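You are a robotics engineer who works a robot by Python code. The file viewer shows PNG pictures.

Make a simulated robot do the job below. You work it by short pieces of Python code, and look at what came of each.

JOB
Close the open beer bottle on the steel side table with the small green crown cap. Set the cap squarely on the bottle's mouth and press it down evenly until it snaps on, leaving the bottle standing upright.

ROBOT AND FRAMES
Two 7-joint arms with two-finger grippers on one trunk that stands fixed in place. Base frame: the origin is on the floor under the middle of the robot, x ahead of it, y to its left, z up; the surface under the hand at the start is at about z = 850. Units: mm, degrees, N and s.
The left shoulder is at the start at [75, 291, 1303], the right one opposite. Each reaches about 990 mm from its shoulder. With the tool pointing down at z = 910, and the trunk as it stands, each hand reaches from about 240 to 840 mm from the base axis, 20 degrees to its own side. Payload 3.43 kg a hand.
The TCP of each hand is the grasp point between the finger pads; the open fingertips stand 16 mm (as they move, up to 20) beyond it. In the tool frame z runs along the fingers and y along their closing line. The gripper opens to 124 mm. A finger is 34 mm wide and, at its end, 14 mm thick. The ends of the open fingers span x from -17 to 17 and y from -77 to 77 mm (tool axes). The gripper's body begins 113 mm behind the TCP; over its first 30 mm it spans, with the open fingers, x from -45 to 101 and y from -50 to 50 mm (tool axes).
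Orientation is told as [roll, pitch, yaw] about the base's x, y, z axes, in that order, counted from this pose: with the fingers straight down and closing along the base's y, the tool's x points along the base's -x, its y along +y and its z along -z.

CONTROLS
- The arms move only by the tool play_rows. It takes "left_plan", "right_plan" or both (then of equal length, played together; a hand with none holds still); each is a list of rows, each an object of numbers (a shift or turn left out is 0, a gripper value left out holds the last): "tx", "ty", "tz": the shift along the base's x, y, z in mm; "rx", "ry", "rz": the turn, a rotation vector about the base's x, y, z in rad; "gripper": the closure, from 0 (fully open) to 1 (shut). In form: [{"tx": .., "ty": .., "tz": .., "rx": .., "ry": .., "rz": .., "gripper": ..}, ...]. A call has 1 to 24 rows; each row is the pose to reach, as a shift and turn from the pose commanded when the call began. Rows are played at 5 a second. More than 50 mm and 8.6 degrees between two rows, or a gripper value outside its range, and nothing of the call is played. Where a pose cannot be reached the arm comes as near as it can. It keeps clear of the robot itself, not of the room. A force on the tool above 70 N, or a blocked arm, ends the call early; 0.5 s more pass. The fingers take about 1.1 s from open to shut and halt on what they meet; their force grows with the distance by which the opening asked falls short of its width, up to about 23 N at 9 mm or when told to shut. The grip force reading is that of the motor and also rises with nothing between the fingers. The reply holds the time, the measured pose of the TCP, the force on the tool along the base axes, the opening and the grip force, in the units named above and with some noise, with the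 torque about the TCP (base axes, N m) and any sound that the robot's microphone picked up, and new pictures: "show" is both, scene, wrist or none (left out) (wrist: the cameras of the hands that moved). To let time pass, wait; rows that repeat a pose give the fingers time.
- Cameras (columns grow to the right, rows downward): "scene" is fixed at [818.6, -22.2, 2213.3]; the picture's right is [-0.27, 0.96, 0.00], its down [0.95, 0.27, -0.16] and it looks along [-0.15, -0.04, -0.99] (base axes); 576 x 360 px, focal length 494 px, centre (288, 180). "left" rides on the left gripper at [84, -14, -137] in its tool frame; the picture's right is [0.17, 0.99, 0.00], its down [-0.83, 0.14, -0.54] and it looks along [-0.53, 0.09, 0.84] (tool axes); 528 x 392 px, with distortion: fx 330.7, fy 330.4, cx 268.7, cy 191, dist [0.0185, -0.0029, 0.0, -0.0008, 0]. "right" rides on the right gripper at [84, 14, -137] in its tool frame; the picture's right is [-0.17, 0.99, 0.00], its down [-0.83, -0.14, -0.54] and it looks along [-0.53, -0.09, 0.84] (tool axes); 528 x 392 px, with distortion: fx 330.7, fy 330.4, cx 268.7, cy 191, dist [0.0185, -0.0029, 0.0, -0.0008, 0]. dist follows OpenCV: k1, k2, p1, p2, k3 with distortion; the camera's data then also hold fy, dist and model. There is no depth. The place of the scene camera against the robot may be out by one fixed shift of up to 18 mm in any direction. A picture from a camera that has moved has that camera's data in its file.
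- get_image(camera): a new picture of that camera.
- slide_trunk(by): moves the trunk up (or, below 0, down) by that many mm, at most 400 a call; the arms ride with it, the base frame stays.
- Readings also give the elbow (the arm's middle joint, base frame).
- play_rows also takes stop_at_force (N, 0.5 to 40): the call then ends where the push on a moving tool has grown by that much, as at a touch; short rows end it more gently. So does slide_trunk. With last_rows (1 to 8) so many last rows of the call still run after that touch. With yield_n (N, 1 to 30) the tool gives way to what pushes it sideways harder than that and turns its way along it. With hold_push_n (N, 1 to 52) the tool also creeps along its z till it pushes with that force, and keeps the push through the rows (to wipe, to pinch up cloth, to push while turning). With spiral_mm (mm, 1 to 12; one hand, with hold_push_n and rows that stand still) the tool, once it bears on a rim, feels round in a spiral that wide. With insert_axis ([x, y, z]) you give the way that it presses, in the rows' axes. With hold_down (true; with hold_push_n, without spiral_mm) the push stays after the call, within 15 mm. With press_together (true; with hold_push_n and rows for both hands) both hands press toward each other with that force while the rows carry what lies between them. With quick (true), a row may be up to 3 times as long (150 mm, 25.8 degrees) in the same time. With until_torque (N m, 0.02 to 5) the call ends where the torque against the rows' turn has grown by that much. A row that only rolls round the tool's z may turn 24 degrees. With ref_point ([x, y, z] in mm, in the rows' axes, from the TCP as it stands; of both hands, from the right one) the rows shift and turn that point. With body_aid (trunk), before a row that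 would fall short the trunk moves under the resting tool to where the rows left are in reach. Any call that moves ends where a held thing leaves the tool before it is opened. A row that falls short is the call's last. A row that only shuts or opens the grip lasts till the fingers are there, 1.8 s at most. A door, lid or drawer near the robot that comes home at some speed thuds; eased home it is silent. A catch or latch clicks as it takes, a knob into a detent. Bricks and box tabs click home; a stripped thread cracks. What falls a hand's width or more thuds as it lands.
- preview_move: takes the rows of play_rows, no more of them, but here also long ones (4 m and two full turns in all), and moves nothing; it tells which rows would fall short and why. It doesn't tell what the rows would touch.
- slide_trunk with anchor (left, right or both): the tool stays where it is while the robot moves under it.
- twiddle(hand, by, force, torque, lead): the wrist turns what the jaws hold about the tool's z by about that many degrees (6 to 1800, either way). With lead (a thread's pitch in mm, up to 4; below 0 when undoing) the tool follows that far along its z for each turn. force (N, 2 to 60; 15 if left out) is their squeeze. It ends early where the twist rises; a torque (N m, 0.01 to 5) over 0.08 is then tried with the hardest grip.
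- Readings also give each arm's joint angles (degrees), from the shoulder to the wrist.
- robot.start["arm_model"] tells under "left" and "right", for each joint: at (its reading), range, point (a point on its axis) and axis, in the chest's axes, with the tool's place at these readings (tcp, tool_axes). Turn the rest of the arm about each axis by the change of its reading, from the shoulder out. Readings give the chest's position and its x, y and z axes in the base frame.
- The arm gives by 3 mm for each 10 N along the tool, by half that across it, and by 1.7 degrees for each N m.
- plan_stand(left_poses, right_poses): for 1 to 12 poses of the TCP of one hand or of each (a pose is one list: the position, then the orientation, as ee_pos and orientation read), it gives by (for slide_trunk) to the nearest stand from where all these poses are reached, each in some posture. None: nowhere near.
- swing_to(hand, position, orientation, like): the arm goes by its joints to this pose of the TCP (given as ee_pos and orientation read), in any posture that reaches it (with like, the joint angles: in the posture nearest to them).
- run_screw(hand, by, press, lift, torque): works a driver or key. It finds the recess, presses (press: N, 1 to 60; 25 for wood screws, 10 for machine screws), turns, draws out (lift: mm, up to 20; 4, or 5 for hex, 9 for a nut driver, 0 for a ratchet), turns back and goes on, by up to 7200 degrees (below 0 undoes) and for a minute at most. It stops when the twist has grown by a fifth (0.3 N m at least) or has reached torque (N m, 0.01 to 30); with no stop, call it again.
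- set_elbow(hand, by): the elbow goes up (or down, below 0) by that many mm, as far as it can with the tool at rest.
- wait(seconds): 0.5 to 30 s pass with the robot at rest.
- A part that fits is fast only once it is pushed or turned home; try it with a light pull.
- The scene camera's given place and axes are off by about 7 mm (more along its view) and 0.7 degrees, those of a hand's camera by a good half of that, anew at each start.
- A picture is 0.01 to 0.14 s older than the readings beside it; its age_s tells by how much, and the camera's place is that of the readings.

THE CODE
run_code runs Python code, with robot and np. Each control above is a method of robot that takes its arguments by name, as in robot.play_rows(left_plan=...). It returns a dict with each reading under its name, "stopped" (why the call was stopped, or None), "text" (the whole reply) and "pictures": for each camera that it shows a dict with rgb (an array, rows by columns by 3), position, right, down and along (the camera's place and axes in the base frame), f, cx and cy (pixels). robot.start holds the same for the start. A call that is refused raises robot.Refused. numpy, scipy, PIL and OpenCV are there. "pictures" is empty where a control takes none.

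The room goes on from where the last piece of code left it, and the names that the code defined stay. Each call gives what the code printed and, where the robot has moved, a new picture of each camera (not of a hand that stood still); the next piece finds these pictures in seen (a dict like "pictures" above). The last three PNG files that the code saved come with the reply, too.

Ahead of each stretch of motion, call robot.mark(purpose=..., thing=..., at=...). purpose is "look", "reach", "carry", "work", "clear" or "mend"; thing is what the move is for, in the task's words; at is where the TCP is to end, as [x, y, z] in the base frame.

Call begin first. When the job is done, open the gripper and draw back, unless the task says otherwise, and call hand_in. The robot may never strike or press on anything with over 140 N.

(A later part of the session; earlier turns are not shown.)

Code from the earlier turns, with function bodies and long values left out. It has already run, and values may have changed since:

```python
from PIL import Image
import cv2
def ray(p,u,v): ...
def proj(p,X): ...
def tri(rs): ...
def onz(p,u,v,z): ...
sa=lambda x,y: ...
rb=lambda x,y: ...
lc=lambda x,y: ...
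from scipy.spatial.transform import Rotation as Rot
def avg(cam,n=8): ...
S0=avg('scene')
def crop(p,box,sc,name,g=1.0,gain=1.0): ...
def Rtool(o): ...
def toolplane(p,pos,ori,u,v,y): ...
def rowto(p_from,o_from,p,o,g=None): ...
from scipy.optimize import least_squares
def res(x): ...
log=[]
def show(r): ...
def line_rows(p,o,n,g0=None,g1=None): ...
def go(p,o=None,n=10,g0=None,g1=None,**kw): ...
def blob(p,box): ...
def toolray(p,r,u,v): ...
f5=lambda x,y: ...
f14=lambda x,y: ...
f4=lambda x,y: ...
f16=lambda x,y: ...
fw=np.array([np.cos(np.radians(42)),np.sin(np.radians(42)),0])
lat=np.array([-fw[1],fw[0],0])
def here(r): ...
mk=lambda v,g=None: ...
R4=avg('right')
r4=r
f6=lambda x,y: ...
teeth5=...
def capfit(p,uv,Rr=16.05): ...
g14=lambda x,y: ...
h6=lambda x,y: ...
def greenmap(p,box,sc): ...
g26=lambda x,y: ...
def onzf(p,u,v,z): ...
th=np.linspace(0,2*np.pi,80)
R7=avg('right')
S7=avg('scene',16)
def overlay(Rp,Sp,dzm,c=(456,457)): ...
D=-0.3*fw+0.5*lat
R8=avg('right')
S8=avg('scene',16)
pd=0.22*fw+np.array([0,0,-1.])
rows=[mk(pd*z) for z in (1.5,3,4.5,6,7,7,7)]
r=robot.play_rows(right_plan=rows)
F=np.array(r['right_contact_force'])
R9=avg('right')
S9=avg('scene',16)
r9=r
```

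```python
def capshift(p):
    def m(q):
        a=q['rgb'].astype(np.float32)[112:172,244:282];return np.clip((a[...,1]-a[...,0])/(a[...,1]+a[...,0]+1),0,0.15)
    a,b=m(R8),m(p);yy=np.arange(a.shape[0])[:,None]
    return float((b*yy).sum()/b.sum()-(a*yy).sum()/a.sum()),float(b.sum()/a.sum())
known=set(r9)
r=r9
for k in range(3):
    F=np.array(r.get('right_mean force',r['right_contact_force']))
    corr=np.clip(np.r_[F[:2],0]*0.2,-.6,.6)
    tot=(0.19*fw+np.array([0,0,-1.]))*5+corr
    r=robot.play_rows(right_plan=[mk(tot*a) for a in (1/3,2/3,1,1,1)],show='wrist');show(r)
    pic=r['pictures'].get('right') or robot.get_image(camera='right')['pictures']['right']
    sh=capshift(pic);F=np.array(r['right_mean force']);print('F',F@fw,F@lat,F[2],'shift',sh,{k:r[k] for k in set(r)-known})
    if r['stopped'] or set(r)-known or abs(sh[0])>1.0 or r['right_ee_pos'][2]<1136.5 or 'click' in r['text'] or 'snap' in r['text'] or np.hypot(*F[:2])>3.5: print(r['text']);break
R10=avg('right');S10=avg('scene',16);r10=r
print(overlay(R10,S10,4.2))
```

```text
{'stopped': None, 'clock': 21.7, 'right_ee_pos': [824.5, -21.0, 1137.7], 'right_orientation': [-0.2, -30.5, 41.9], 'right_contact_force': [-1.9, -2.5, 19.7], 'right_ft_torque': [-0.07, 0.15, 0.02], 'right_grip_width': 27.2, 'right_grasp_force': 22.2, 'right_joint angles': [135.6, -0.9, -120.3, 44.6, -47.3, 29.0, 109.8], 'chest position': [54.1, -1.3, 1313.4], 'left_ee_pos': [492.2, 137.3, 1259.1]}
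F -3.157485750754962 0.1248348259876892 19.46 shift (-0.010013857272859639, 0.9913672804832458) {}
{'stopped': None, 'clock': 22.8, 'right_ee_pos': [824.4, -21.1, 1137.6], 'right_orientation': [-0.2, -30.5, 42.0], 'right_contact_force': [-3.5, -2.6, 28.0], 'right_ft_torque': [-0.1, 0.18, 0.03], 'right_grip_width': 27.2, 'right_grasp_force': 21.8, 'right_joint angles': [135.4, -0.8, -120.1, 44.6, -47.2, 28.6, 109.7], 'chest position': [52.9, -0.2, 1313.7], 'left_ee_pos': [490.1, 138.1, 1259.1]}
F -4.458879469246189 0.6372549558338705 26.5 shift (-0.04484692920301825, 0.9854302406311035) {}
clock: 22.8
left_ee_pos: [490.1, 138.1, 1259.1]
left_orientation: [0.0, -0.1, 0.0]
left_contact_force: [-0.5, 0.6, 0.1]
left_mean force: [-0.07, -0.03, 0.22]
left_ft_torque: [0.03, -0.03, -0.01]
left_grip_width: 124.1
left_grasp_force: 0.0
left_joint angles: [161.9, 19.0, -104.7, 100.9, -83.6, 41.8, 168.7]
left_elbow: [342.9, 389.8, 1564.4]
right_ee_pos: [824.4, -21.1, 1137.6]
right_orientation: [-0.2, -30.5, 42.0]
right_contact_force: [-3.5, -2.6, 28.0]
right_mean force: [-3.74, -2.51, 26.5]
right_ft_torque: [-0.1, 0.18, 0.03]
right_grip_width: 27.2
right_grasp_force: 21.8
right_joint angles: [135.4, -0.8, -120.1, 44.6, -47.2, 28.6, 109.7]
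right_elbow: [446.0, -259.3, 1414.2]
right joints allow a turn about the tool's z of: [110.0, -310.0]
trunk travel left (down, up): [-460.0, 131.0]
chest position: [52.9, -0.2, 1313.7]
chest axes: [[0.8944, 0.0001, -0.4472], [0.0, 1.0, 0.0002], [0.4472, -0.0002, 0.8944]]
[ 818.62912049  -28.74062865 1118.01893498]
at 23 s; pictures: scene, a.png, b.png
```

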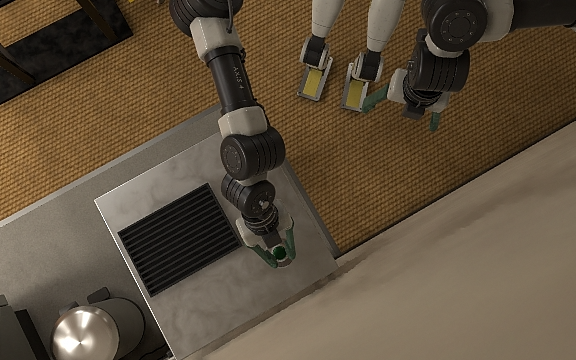

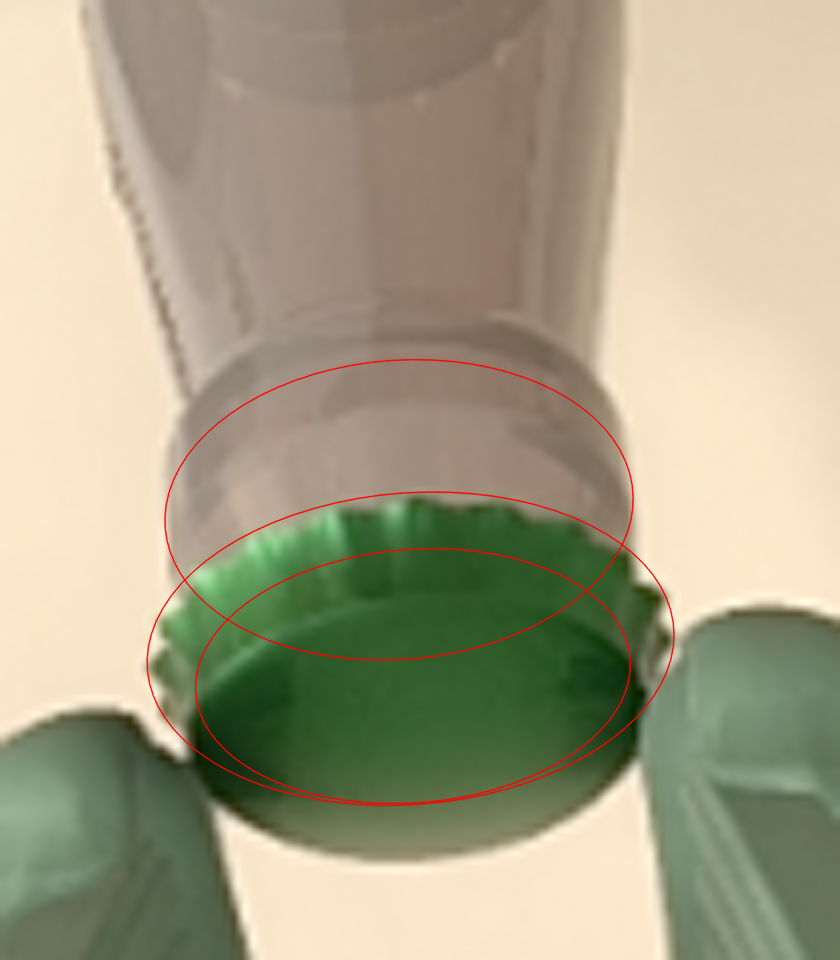

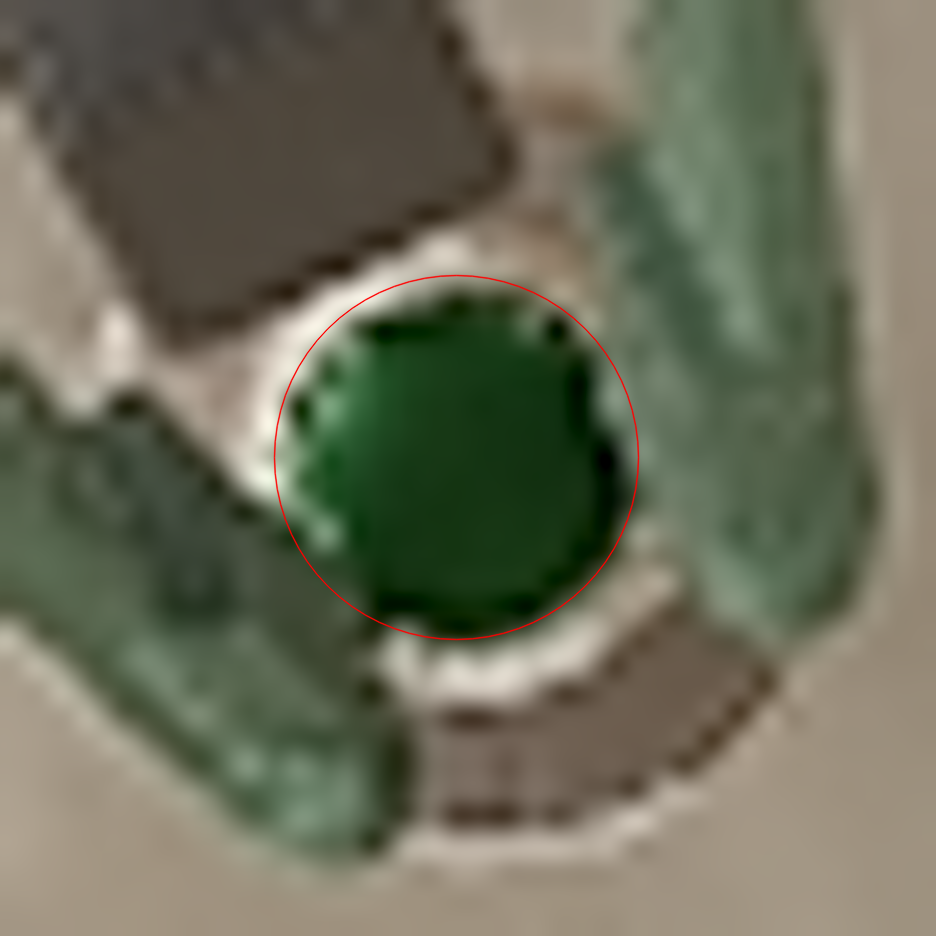

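```python
r=r10
for k in range(4):
    F=np.array(r['right_mean force'])
    tot=(0.08*fw+np.array([0,0,-1.]))*4.5+np.clip(np.r_[F[:2],0]*0.25,-1,1)
    r=robot.play_rows(right_plan=[mk(tot*a) for a in (1/3,2/3,1,1,1)]);show(r)
    pic=robot.get_image(camera='right')['pictures']['right']
    sh=capshift(pic);F=np.array(r.get('right_mean force',r['right_contact_force']));print('F',F@fw,F@lat,F[2],'shift',sh,{k:r[k] for k in set(r)-known})
    if r['stopped'] or set(r)-known or abs(sh[0])>0.8 or r['right_ee_pos'][2]<1136.7 or 'click' in r['text'] or 'snap' in r['text'] or np.hypot(*F[:2])>0.13*(F[2]+5) or F[2]>48: print(r['text']);break
R11=avg('right');S11=avg('scene',16);r11=r
print(overlay(R11,S11,4.2))
```

```text
{'stopped': None, 'clock': 23.9, 'right_ee_pos': [824.1, -21.3, 1137.6], 'right_orientation': [-0.4, -30.9, 42.0], 'right_contact_force': [-1.4, -1.4, 31.3], 'right_ft_torque': [-0.05, 0.11, -0.03], 'right_grip_width': 27.2, 'right_grasp_force': 21.9, 'right_joint angles': [135.4, -0.4, -119.7, 45.3, -47.1, 28.0, 109.8], 'chest position': [52.7, -0.0, 1313.6], 'left_ee_pos': [489.9, 138.3, 1259.2]}
F -1.649491765512435 -0.5466963650022473 32.23 shift (-0.06448188456989357, 0.9785378575325012) {}
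{'stopped': None, 'clock': 25.0, 'right_ee_pos': [824.0, -21.3, 1137.5], 'right_orientation': [-0.4, -31.1, 42.1], 'right_contact_force': [-1.0, -2.5, 39.1], 'right_ft_torque': [-0.08, 0.16, -0.03], 'right_grip_width': 27.2, 'right_grasp_force': 22.3, 'right_joint angles': [135.3, -0.2, -119.5, 45.6, -46.9, 27.5, 109.8], 'chest position': [51.3, 1.0, 1314.2], 'left_ee_pos': [488.5, 136.9, 1259.1]}
F -1.5298184249019462 -0.5333437792179904 38.94 shift (-0.16162011104467666, 0.9669505953788757) {}
{'stopped': None, 'clock': 26.1, 'right_ee_pos': [824.1, -21.2, 1137.5], 'right_orientation': [-0.4, -31.2, 42.1], 'right_contact_force': [-2.9, -2.3, 45.1], 'right_ft_torque': [-0.09, 0.15, -0.01], 'right_grip_width': 27.2, 'right_grasp_force': 22.2, 'right_joint angles': [135.1, -0.2, -119.5, 45.4, -46.8, 27.5, 109.6], 'chest position': [52.2, 0.0, 1313.5], 'left_ee_pos': [488.9, 138.1, 1259.8]}
F -3.5031231604592508 0.0996399651444665 45.4 shift (-0.07813024412229908, 0.9612625241279602) {}
{'stopped': None, 'clock': 27.6, 'right_ee_pos': [824.9, -21.2, 1113.0], 'right_orientation': [-0.5, -30.6, 42.3], 'right_contact_force': [0.4, -1.6, 16.1], 'right_ft_torque': [-0.04, -0.01, 0.04], 'right_grip_width': 26.4, 'right_grasp_force': 22.3, 'right_joint angles': [133.6, 0.1, -119.4, 46.5, -46.2, 25.8, 109.5], 'chest position': [55.9, 1.0, 1313.2], 'left_ee_pos': [492.1, 138.5, 1260.0]}
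code23:6: RuntimeWarning: invalid value encountered in scalar divide
  return float((b*yy).sum()/b.sum()-(a*yy).sum()/a.sum()),float(b.sum()/a.sum())
F -0.17181358376558775 -0.5046583918192834 18.74 shift (nan, 0.0) {'heard': 'thud'}
clock: 27.6
left_ee_pos: [492.1, 138.5, 1260.0]
left_orientation: [0.0, 0.0, 0.0]
left_contact_force: [0.2, 0.1, -0.9]
left_mean force: [-0.29, -0.03, 0.03]
left_ft_torque: [0.06, -0.02, 0.0]
left_grip_width: 124.1
left_grasp_force: 0.1
left_joint angles: [162.0, 19.0, -104.6, 100.8, -83.7, 41.9, 168.6]
left_elbow: [342.9, 389.8, 1564.4]
right_ee_pos: [824.9, -21.2, 1113.0]
right_orientation: [-0.5, -30.6, 42.3]
right_contact_force: [0.4, -1.6, 16.1]
right_mean force: [0.21, -0.49, 18.74]
right_ft_torque: [-0.04, -0.01, 0.04]
right_grip_width: 26.4
right_grasp_force: 22.3
right_joint angles: [133.6, 0.1, -119.4, 46.5, -46.2, 25.8, 109.5]
right_elbow: [447.1, -265.6, 1403.4]
right joints allow a turn about the tool's z of: [230.0, -300.0]
trunk travel left (down, up): [-460.0, 131.0]
chest position: [55.9, 1.0, 1313.2]
chest axes: [[0.8936, 0.0001, -0.4489], [0.0, 1.0, 0.0001], [0.4489, -0.0001, 0.8936]]
heard: thud
[ 820.14329448  -29.56644915 1094.36784114]
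at 28 s; pictures: scene, right, a.png, b.png
```

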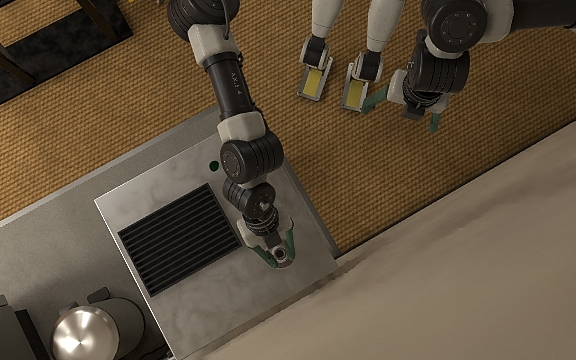

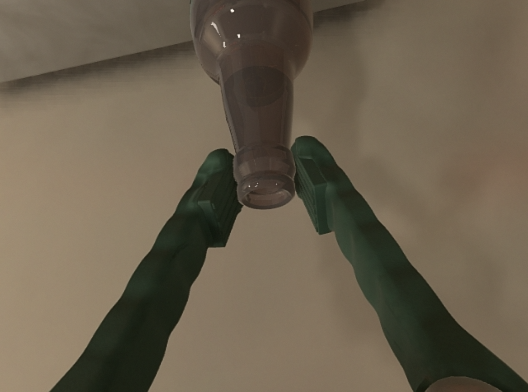

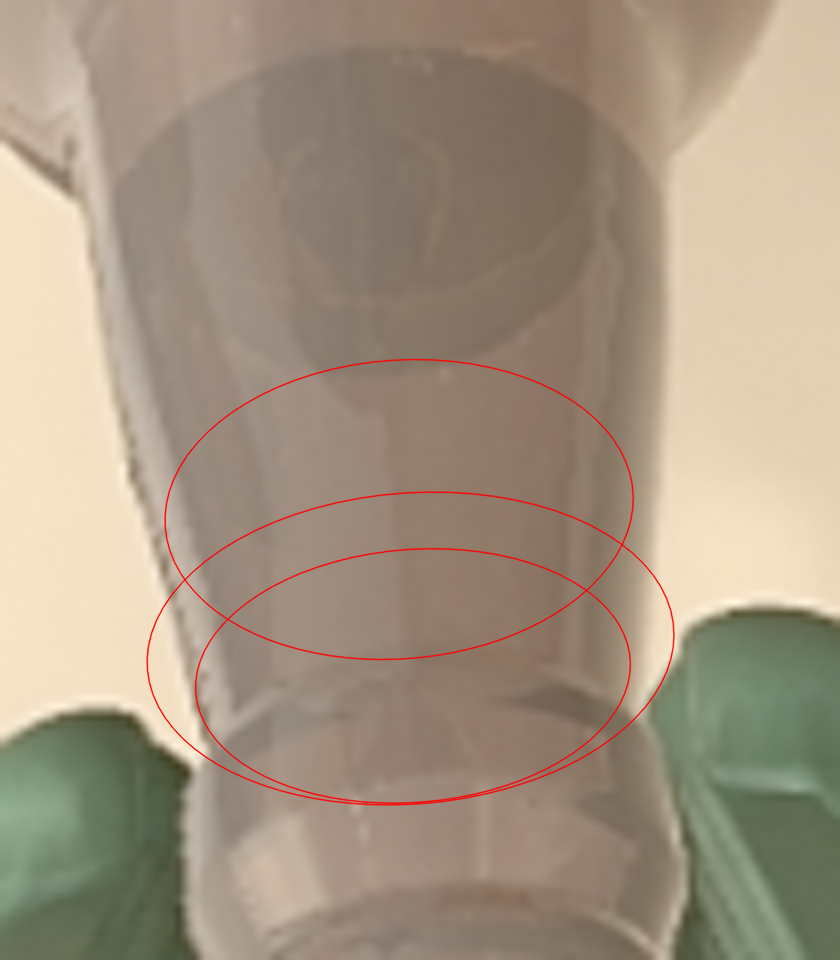

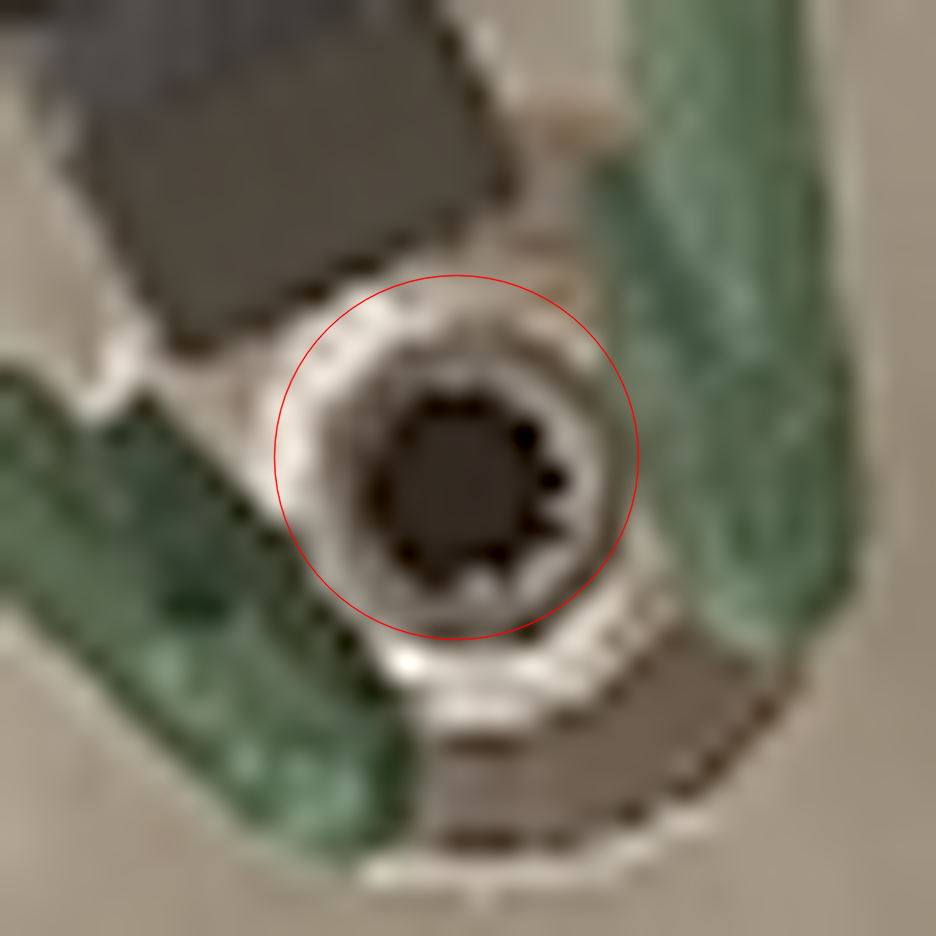

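```python
L11=avg('left',16)
crop(S11,(190,142,260,212),14,'a.png',0.7,1.6)
crop(L11,(0,30,120,170),7,'b.png',0.7,1.4)
crop(R11,(215,130,320,225),9,'c.png',0.7,2.0)
c_old=onz(S0,*f16(502,457),853);c_new=onz(S11,214,165.5,853);print(c_old,c_new,c_new-c_old)
for q in log[-9:]: print(q['clock'],q.get('heard'),q['right_ee_pos'],q.get('right_mean force'))
```

```text
[ 713.5 -202.   853. ] [ 629.2 -291.5  853. ] [-84.3 -89.5   0. ]
16.5 None [824.7, -22.5, 1145.5] None
19.1 None [824.2, -21.4, 1137.8] None
20.6 None [824.3, -21.3, 1137.7] [-1.32, -0.41, 11.56]
21.7 None [824.5, -21.0, 1137.7] [-2.43, -2.02, 19.46]
22.8 None [824.4, -21.1, 1137.6] [-3.74, -2.51, 26.5]
23.9 None [824.1, -21.3, 1137.6] [-0.86, -1.51, 32.23]
25.0 None [824.0, -21.3, 1137.5] [-0.78, -1.42, 38.94]
26.1 None [824.1, -21.2, 1137.5] [-2.67, -2.27, 45.4]
27.6 thud [824.9, -21.2, 1113.0] [0.21, -0.49, 18.74]
at 28 s; pictures: a.png, b.png, c.png
```

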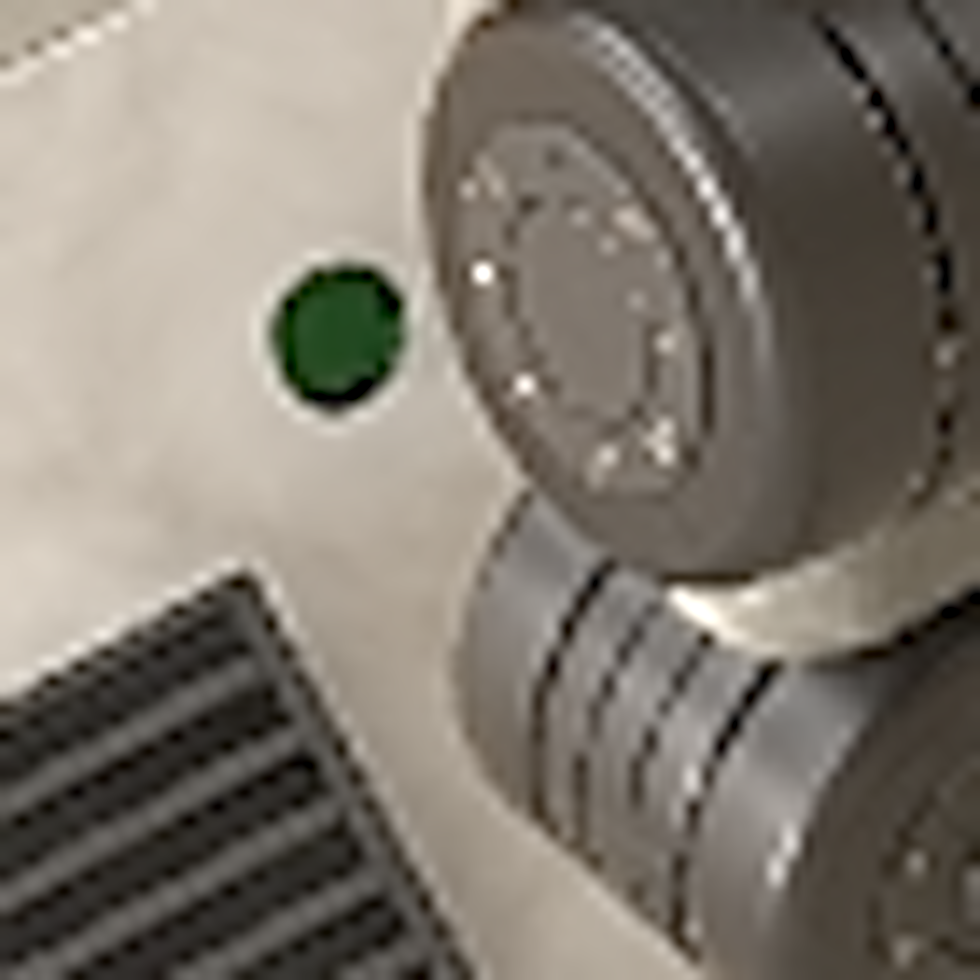

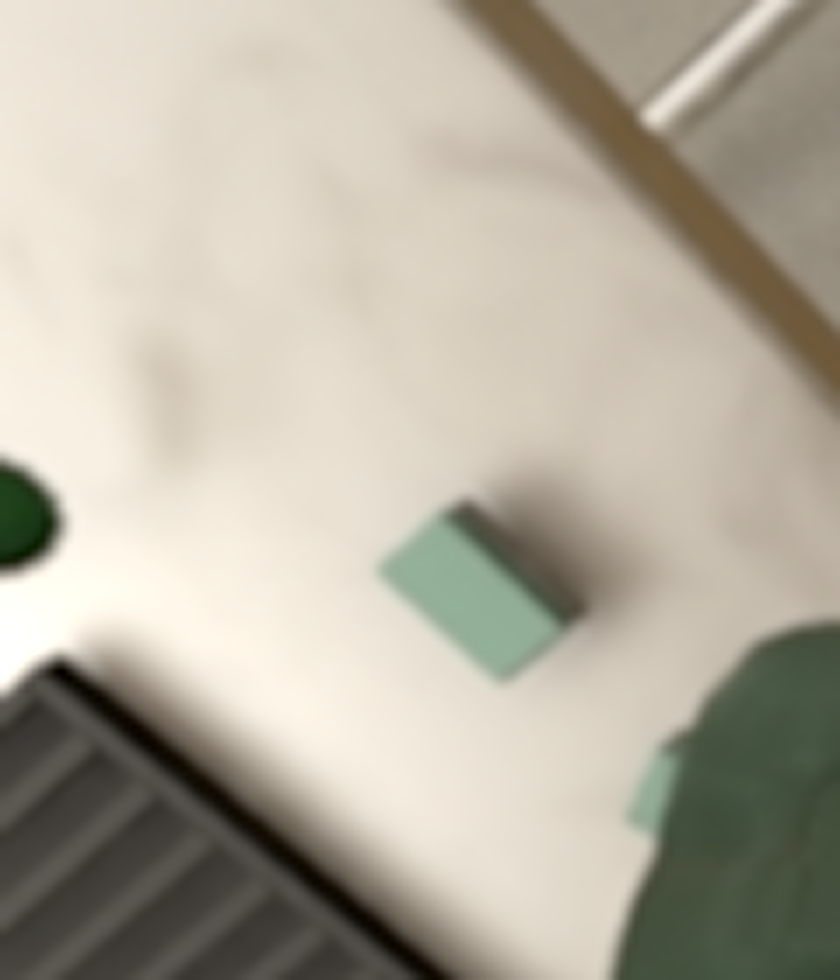

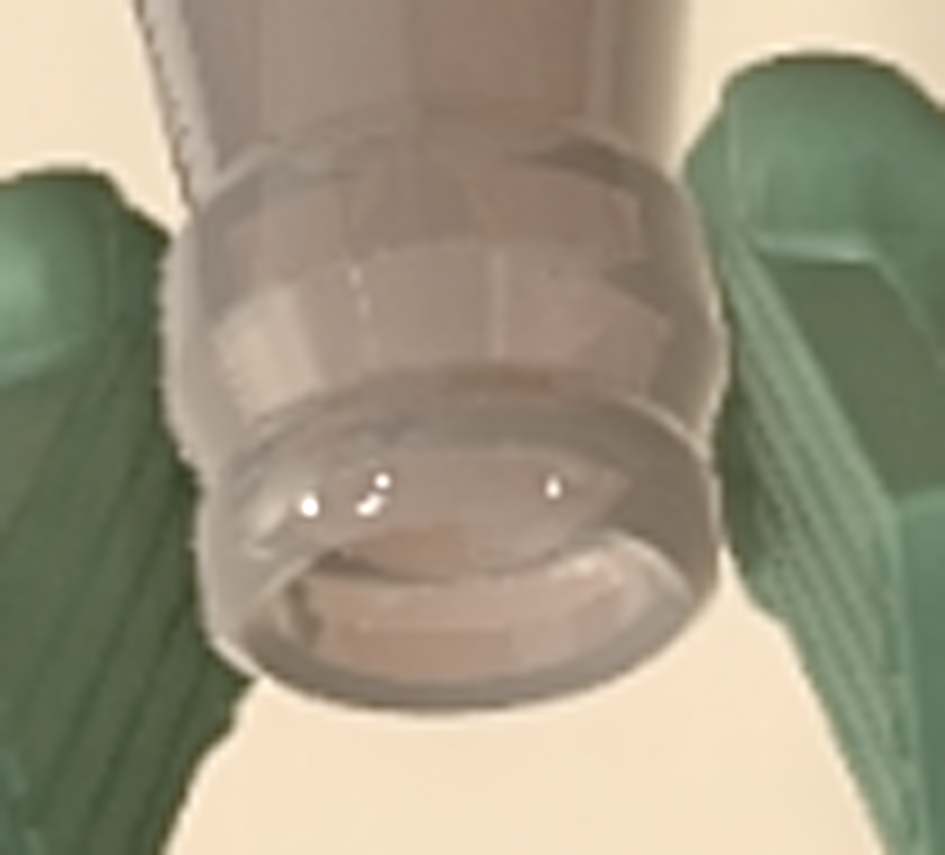

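```python
robot.mark(purpose='mend',thing='beer bottle',at=[825,-21,1114])
u=-0.6*fw+np.array([0,0,10.])
rows=[mk(u*.35),mk(u*.7),mk(u),mk(u),mk(u,0.76),mk(u,0.68),mk(u,0.6)]
r=robot.play_rows(right_plan=rows);show(r);print(r.get('heard'))
S12=avg('scene',16);R12=avg('right');L12=avg('left');r12=r
crop(S12,(190,142,260,212),14,'a.png',0.7,1.6)
crop(S12,(262,235,298,271),26,'b.png',0.8,1.6)
```

```text
{'stopped': None, 'clock': 29.7, 'right_ee_pos': [823.7, -21.5, 1111.8], 'right_orientation': [0.0, -29.9, 42.1], 'right_contact_force': [-0.6, 0.2, 0.7], 'right_ft_torque': [0.02, 0.03, 0.0], 'right_grip_width': 49.2, 'right_grasp_force': 0.0, 'right_joint angles': [133.6, -0.1, -119.4, 46.0, -46.8, 26.5, 109.3], 'chest position': [57.8, 0.4, 1313.1], 'left_ee_pos': [492.5, 138.3, 1258.4]}
None
at 30 s; pictures: scene, right, a.png, b.png
```

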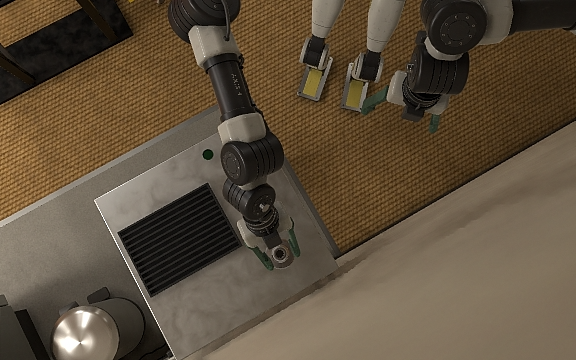

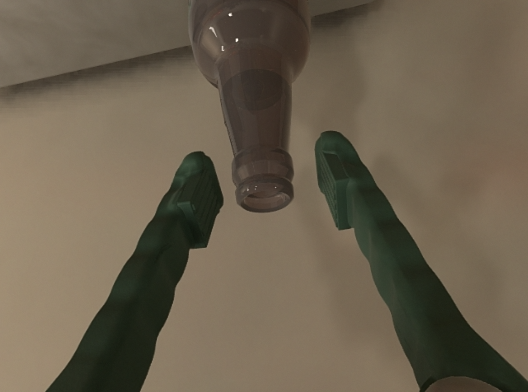

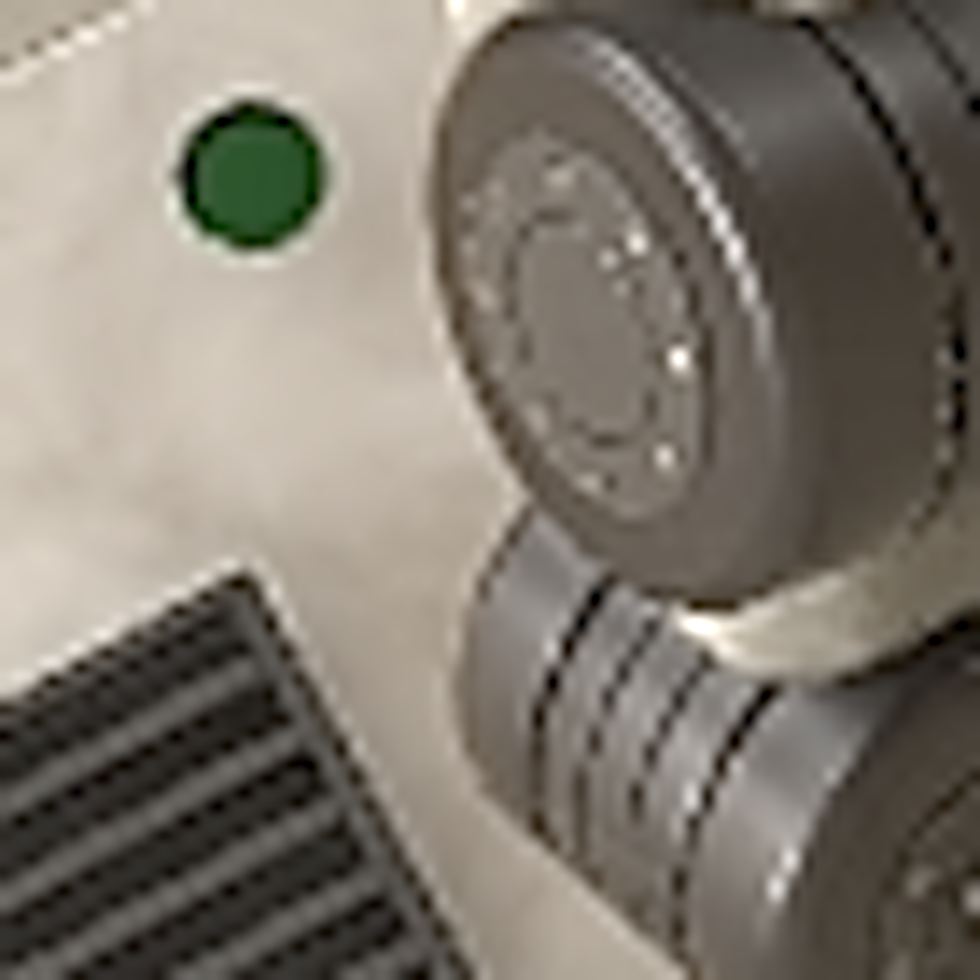

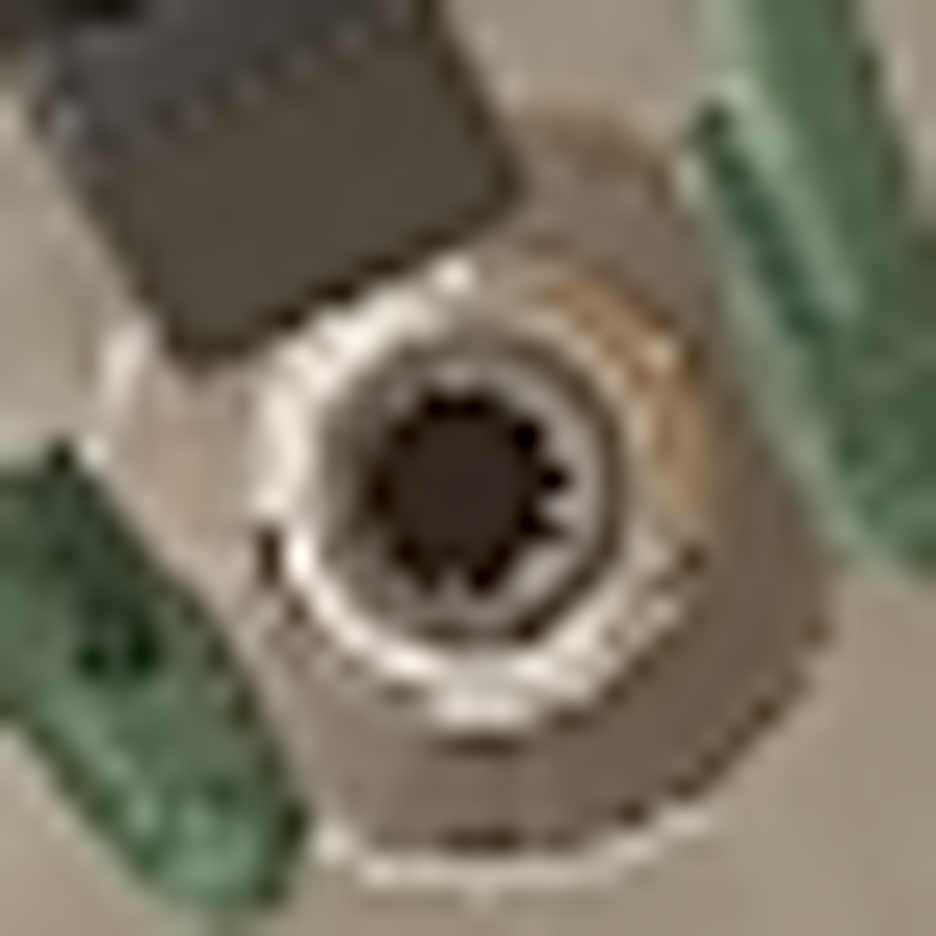

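```python
c_new=onzf(S12,190+252/14-.5,142+175/14-.5,856);c_old=onzf(S0,*f16(502,457),852)
Q=Rot.from_euler('z',-0.35,degrees=True).as_matrix()
capB=np.array([724.8,-180.3,850])+Q@((c_new-c_old)*[1,1,0]);print(capB)
def Rt(tilt,roll,yaw=42): return Rtool([0,-tilt,yaw])@Rot.from_euler('z',roll,degrees=True).as_matrix()
def rowM(p0_,M0,p,M,g=None):
    d=np.array(p)-p0_;rv=Rot.from_matrix(M@M0.T).as_rotvec()
    r=dict(zip(('tx','ty','tz','rx','ry','rz'),map(float,np.r_[d,rv])))
    if g is not None:r['gripper']=float(g)
    return r
ss=lambda t:(lambda t:t*t*(3-2*t))(np.clip(t,0,1))
def low(tilt): # TCP relative to the fingertip's lowest point
    a=np.radians(tilt);return -(15*np.sin(a)-12*np.cos(a))*fw+np.array([0,0,12*np.sin(a)+15*np.cos(a)+5])
print(low(30),low(75),low(52))
A=np.array(r12['right_ee_pos']);M0=Rt(30,0)
for T1 in (70,76,80):
  for sgn in (-1,1):
    G=capB+low(T1)+2.5*fw;Pa=G+[0,0,32]-10*fw
    rows=[rowM(A,M0,A-50*fw+[0,0,5],M0)]+[rowM(A,M0,(A-50*fw)*(1-t)+Pa*t,Rt(30+(T1-30)*t,sgn*179.9*t)) for t in np.linspace(.1,1,10)]+[rowM(A,M0,G,Rt(T1,sgn*179.9))]
    print(T1,sgn,robot.preview_move(right_plan=rows)['text'][:300])
```

```text
[ 613.97859263 -295.66649291  850.        ]
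[ 2.14940138  1.93532969 23.99038106] [-8.45926128 -7.61675307 20.47339559] [-3.29378403 -2.96573647 23.69105117]
70 -1 every row is in reach
70 1 right hand would fall short: row 9, 10, 11, 12 (row 9: joint 5, 7 at its end (1 is at the shoulder); short by 23.0 mm and 12.0 degrees; another posture of the arm reaches the last pose; with body_aid the robot looks for a place from which the rows are in reach)
76 -1 every row is in reach
76 1 right hand would fall short: row 10, 11, 12 (row 10: joint 5, 7 at its end (1 is at the shoulder); short by 35.0 mm and 18.0 degrees; another posture of the arm reaches the last pose; with body_aid the robot looks for a place from which the rows are in reach)
80 -1 every row is in reach
80 1 right hand would fall short: row 10, 11, 12 (row 10: joint 5, 7 at its end (1 is at the shoulder); short by 19.0 mm and 10.0 degrees; another posture of the arm reaches the last pose; with body_aid the robot looks for a place from which the rows are in reach)
at 30 s; pictures: scene
```

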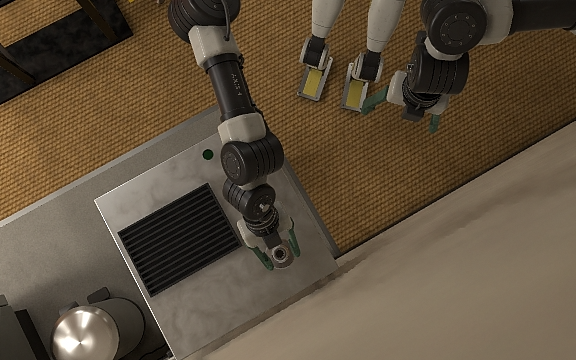

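```python
T1=76;G=capB+low(T1)+2.5*fw;Pa=G+[0,0,26]-4*fw
robot.mark(purpose='mend',thing='small green crown cap',at=[float(v) for v in G.round()])
rows=[];n=24
for i in range(1,n+1):
    t=i/n
    back=50*ss(t/0.2);a=ss((t-0.06)/0.94);b=ss((t-0.12)/0.88);c=ss((t-0.12)/0.84)
    p=A-back*fw+(Pa-(A-50*fw))*np.array([a,a,b])
    rows.append(rowM(A,M0,p,Rt(30+(T1-30)*c,-179.9*c),0.6+0.035*(t>0.5)))
pv=robot.preview_move(right_plan=rows)['text'];print(pv)
if 'every' in pv:
    r=robot.play_rows(right_plan=rows,quick=True);show(r);r13=r
    R13=avg('right');S13=avg('scene',16)
    crop(R13,(170,130,370,320),5,'a.png',0.7,1.6)
    crop(S13,(175,120,235,180),16,'b.png',0.7,1.4)
    print(Pa,R13['position'],R13['along'])
```

```text
every row is in reach
{'stopped': None, 'clock': 34.9, 'right_ee_pos': [604.9, -302.9, 896.0], 'right_orientation': [-0.4, 76.1, -138.5], 'right_contact_force': [-0.4, -0.5, 0.0], 'right_ft_torque': [-0.02, -0.02, 0.03], 'right_grip_width': 45.5, 'right_grasp_force': 0.0, 'right_joint angles': [90.0, 62.9, -121.5, 98.3, 37.1, 6.9, -111.1], 'chest position': [57.7, 0.3, 1313.5], 'left_ee_pos': [492.5, 138.3, 1258.0]}
[ 604.20521773 -304.4664792   896.27237715] [ 531.5 -390.6 1010.9] [ 0.4527  0.5287 -0.718 ]
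at 35 s; pictures: scene, right, a.png, b.png
```

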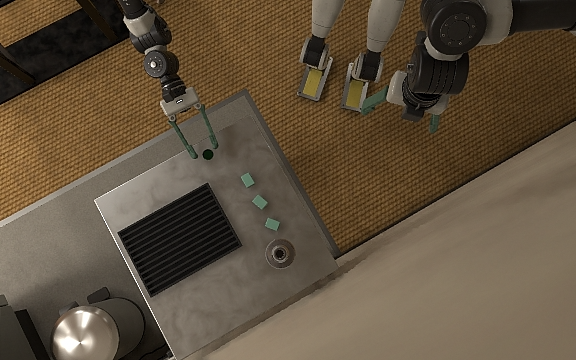

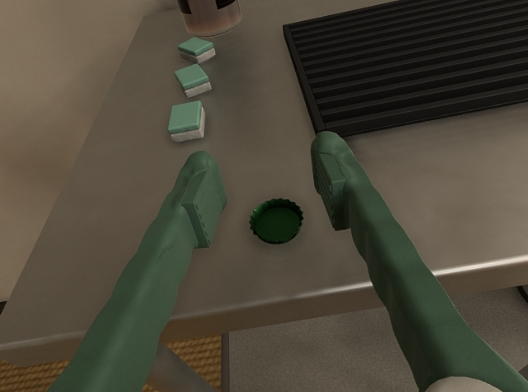

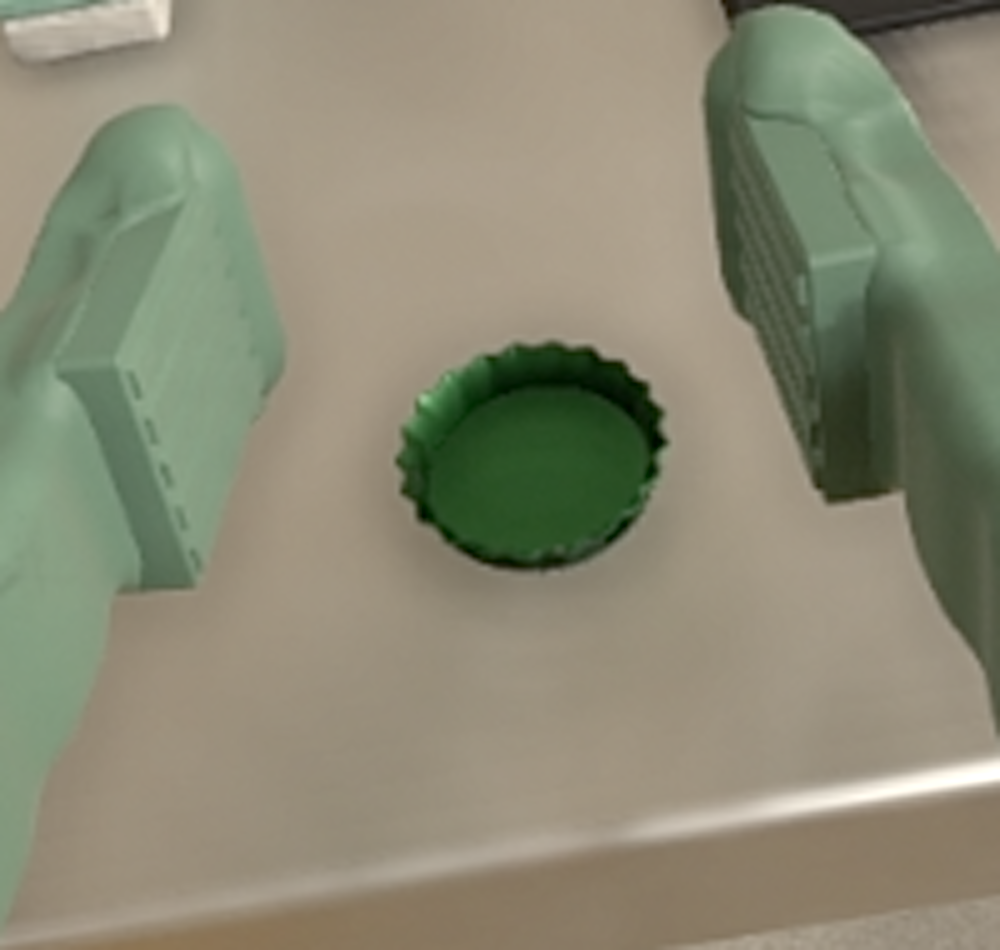

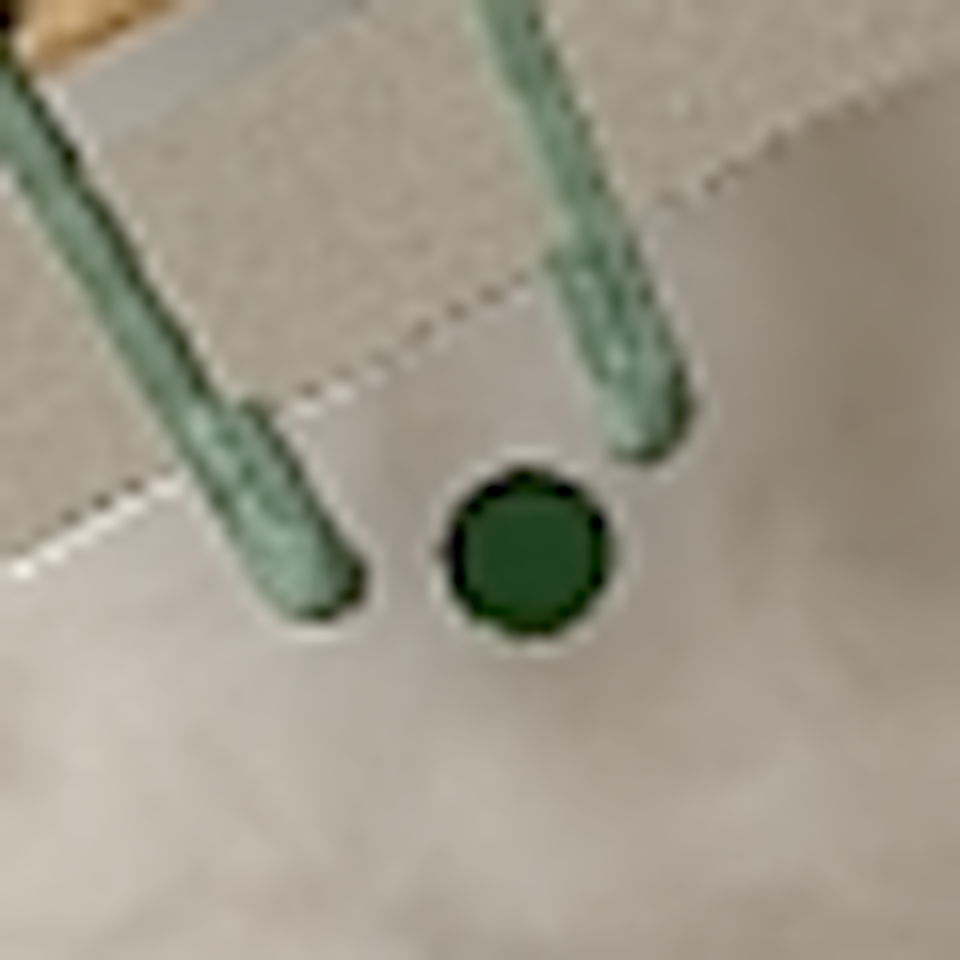

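```python
k5=lambda x,y:(170+x/5-.5,130+y/5-.5)
t13=[(418,519),(399,492),(394,461),(401,428),(420,397),(446,372),(480,353),(516,343),(554,339),(592,346),(625,361),(651,384),(666,411),(669,442),(661,474)]
x,e=capfit(R13,np.array([k5(*t) for t in t13]),16.3)
def capfit2(p,uv,Rr=16.3):
    best=None
    for a0 in range(0,360,60):
      for sg in (-1,1):
        def rs(x):
            th=x[3]+np.arange(len(uv))*sg*2*np.pi/21
            return (proj(p,np.c_[x[0]+Rr*np.cos(th),x[1]+Rr*np.sin(th),np.full(len(uv),x[2])])-uv).ravel()
        o,d=ray(p,*np.mean(uv,0));f=least_squares(rs,[*(o+d*180),np.radians(a0)])
        if best is None or f.cost<best.cost:best=f
    return best.x[:3],np.sqrt(np.mean(best.fun**2))
def captrue(p,r,uv):
    c,e=capfit2(p,np.array(uv));c=c+Rtool(r['right_orientation'])@[0,1,4];d=c-r['right_ee_pos']
    print('cap',c.round(1),'err',round(e,2),'rel fw/lat/z',round(d@fw,1),round(d@lat,1),round(d[2],1));return c
captrue(R4,r4,[f6(*t) for t in teeth5])
c13=captrue(R13,r13,[k5(*t) for t in t13])
j16=lambda x,y:(175+x/16-.5,120+y/16-.5)
cc=onzf(S13,*j16(528,553),856)
for n_,t,z in [('tipR',(335,618),890),('tipL',(662,460),890),('innerR',(366,575),880),('innerL',(606,440),905)]:
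    q=onzf(S13,*j16(*t),z)-cc;print(n_,round(q@fw,1),round(q@lat,1))
```

```text
cap [ 725.4 -183.5  852.2] err 0.28 rel fw/lat/z -5.7 -2.3 -23.5
cap [ 615.5 -295.1  858.9] err 0.17 rel fw/lat/z 13.1 -1.3 -37.1
tipR 4.8 -32.4
tipL 4.3 29.3
innerR -2.4 -25.3
innerL 1.0 22.7
at 35 s; pictures: none, as the robot has not moved
```

```python
sh=4.5*fw+1.0*lat
dz=[-4,-9,-14,-18,-20.5,-22,-23,-24,-25,-26,-27,-28,-29,-30,-31,-32]
rows=[mk(sh*min(1,(i+1)/4)+np.array([0,0,z]),0.675) for i,z in enumerate(dz)]
r=robot.play_rows(right_plan=rows,stop_at_force=2.5);show(r);r14=r
R14=avg('right');S14=avg('scene',16)
crop(R14,(190,115,360,255),6,'a.png',0.7,1.6)
crop(S14,(175,120,235,180),16,'b.png',0.7,1.4)
```

```text
{'stopped': "stopped in row 14 (right hand): the force on the tool changed by as much as was asked; the commanded pose now lies on the row's line, as far along as the tool got", 'clock': 38.2, 'right_ee_pos': [607.4, -299.1, 869.0], 'right_orientation': [-0.3, 76.2, -138.4], 'right_contact_force': [-0.6, 0.8, 0.6], 'right_ft_torque': [-0.07, 0.01, -0.02], 'right_grip_width': 40.3, 'right_grasp_force': 0.2, 'right_joint angles': [86.3, 59.7, -120.5, 93.6, 39.4, 7.8, -110.6], 'chest position': [57.7, 0.4, 1313.5], 'left_ee_pos': [492.5, 138.3, 1257.9]}
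at 38 s; pictures: scene, right, a.png, b.png
```

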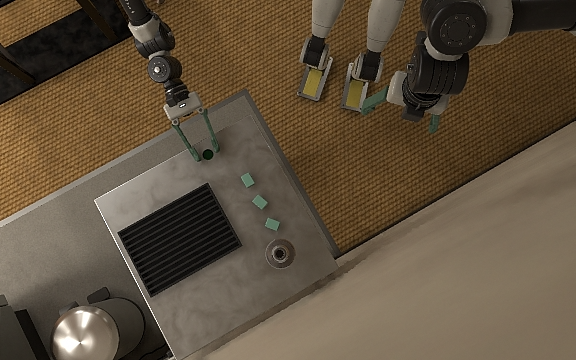

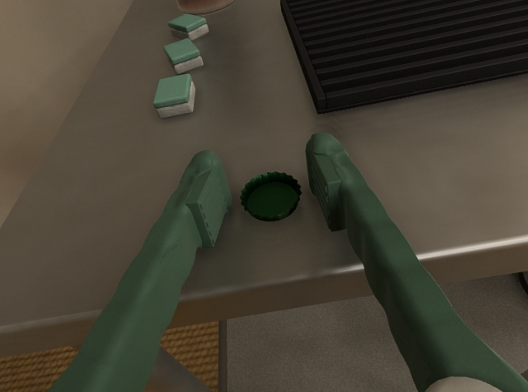

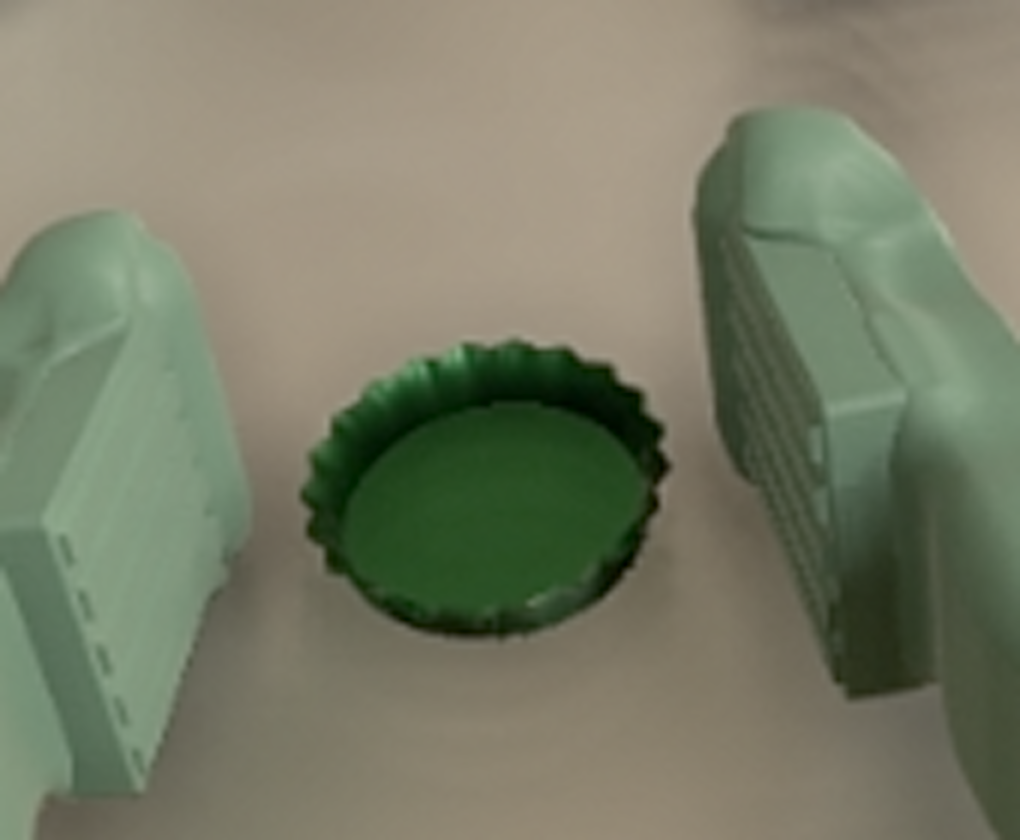

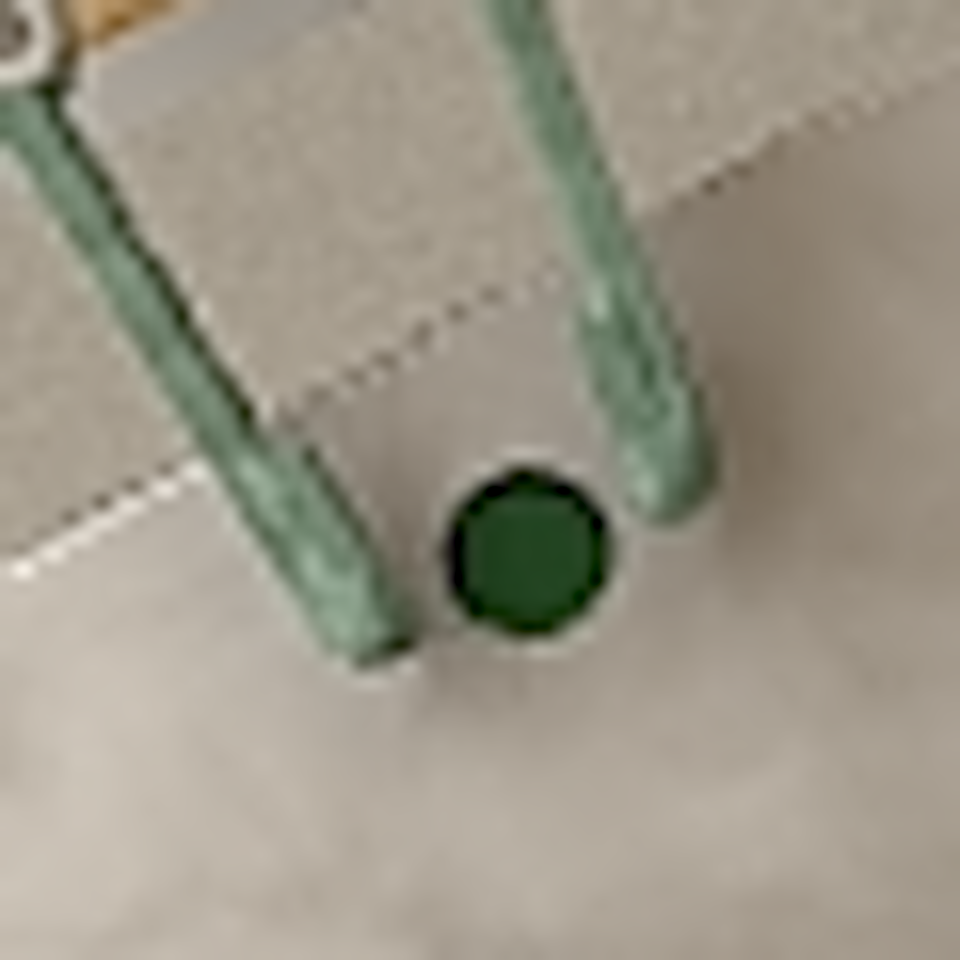

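```python
sh=1.0*fw-0.4*lat+np.array([0,0,0.2])
rows=[mk(sh,g) for g in (0.705,0.74,0.775,0.81,0.84,0.84)]
r=robot.play_rows(right_plan=rows);show(r);r15=r
R15=avg('right');S15=avg('scene',16)
crop(R15,(190,115,360,255),6,'a.png',0.7,1.6)
crop(S15,(175,120,235,180),16,'b.png',0.7,1.4)
```

```text
{'stopped': None, 'clock': 39.7, 'right_ee_pos': [609.3, -299.9, 869.3], 'right_orientation': [-0.1, 76.0, -138.3], 'right_contact_force': [-0.5, 0.5, 0.1], 'right_ft_torque': [0.0, 0.02, 0.04], 'right_grip_width': 30.4, 'right_grasp_force': 22.7, 'right_joint angles': [86.3, 59.5, -120.4, 93.3, 39.4, 7.9, -110.5], 'chest position': [57.7, 0.4, 1313.5], 'left_ee_pos': [492.5, 138.4, 1257.9]}
at 40 s; pictures: scene, right, a.png, b.png
```

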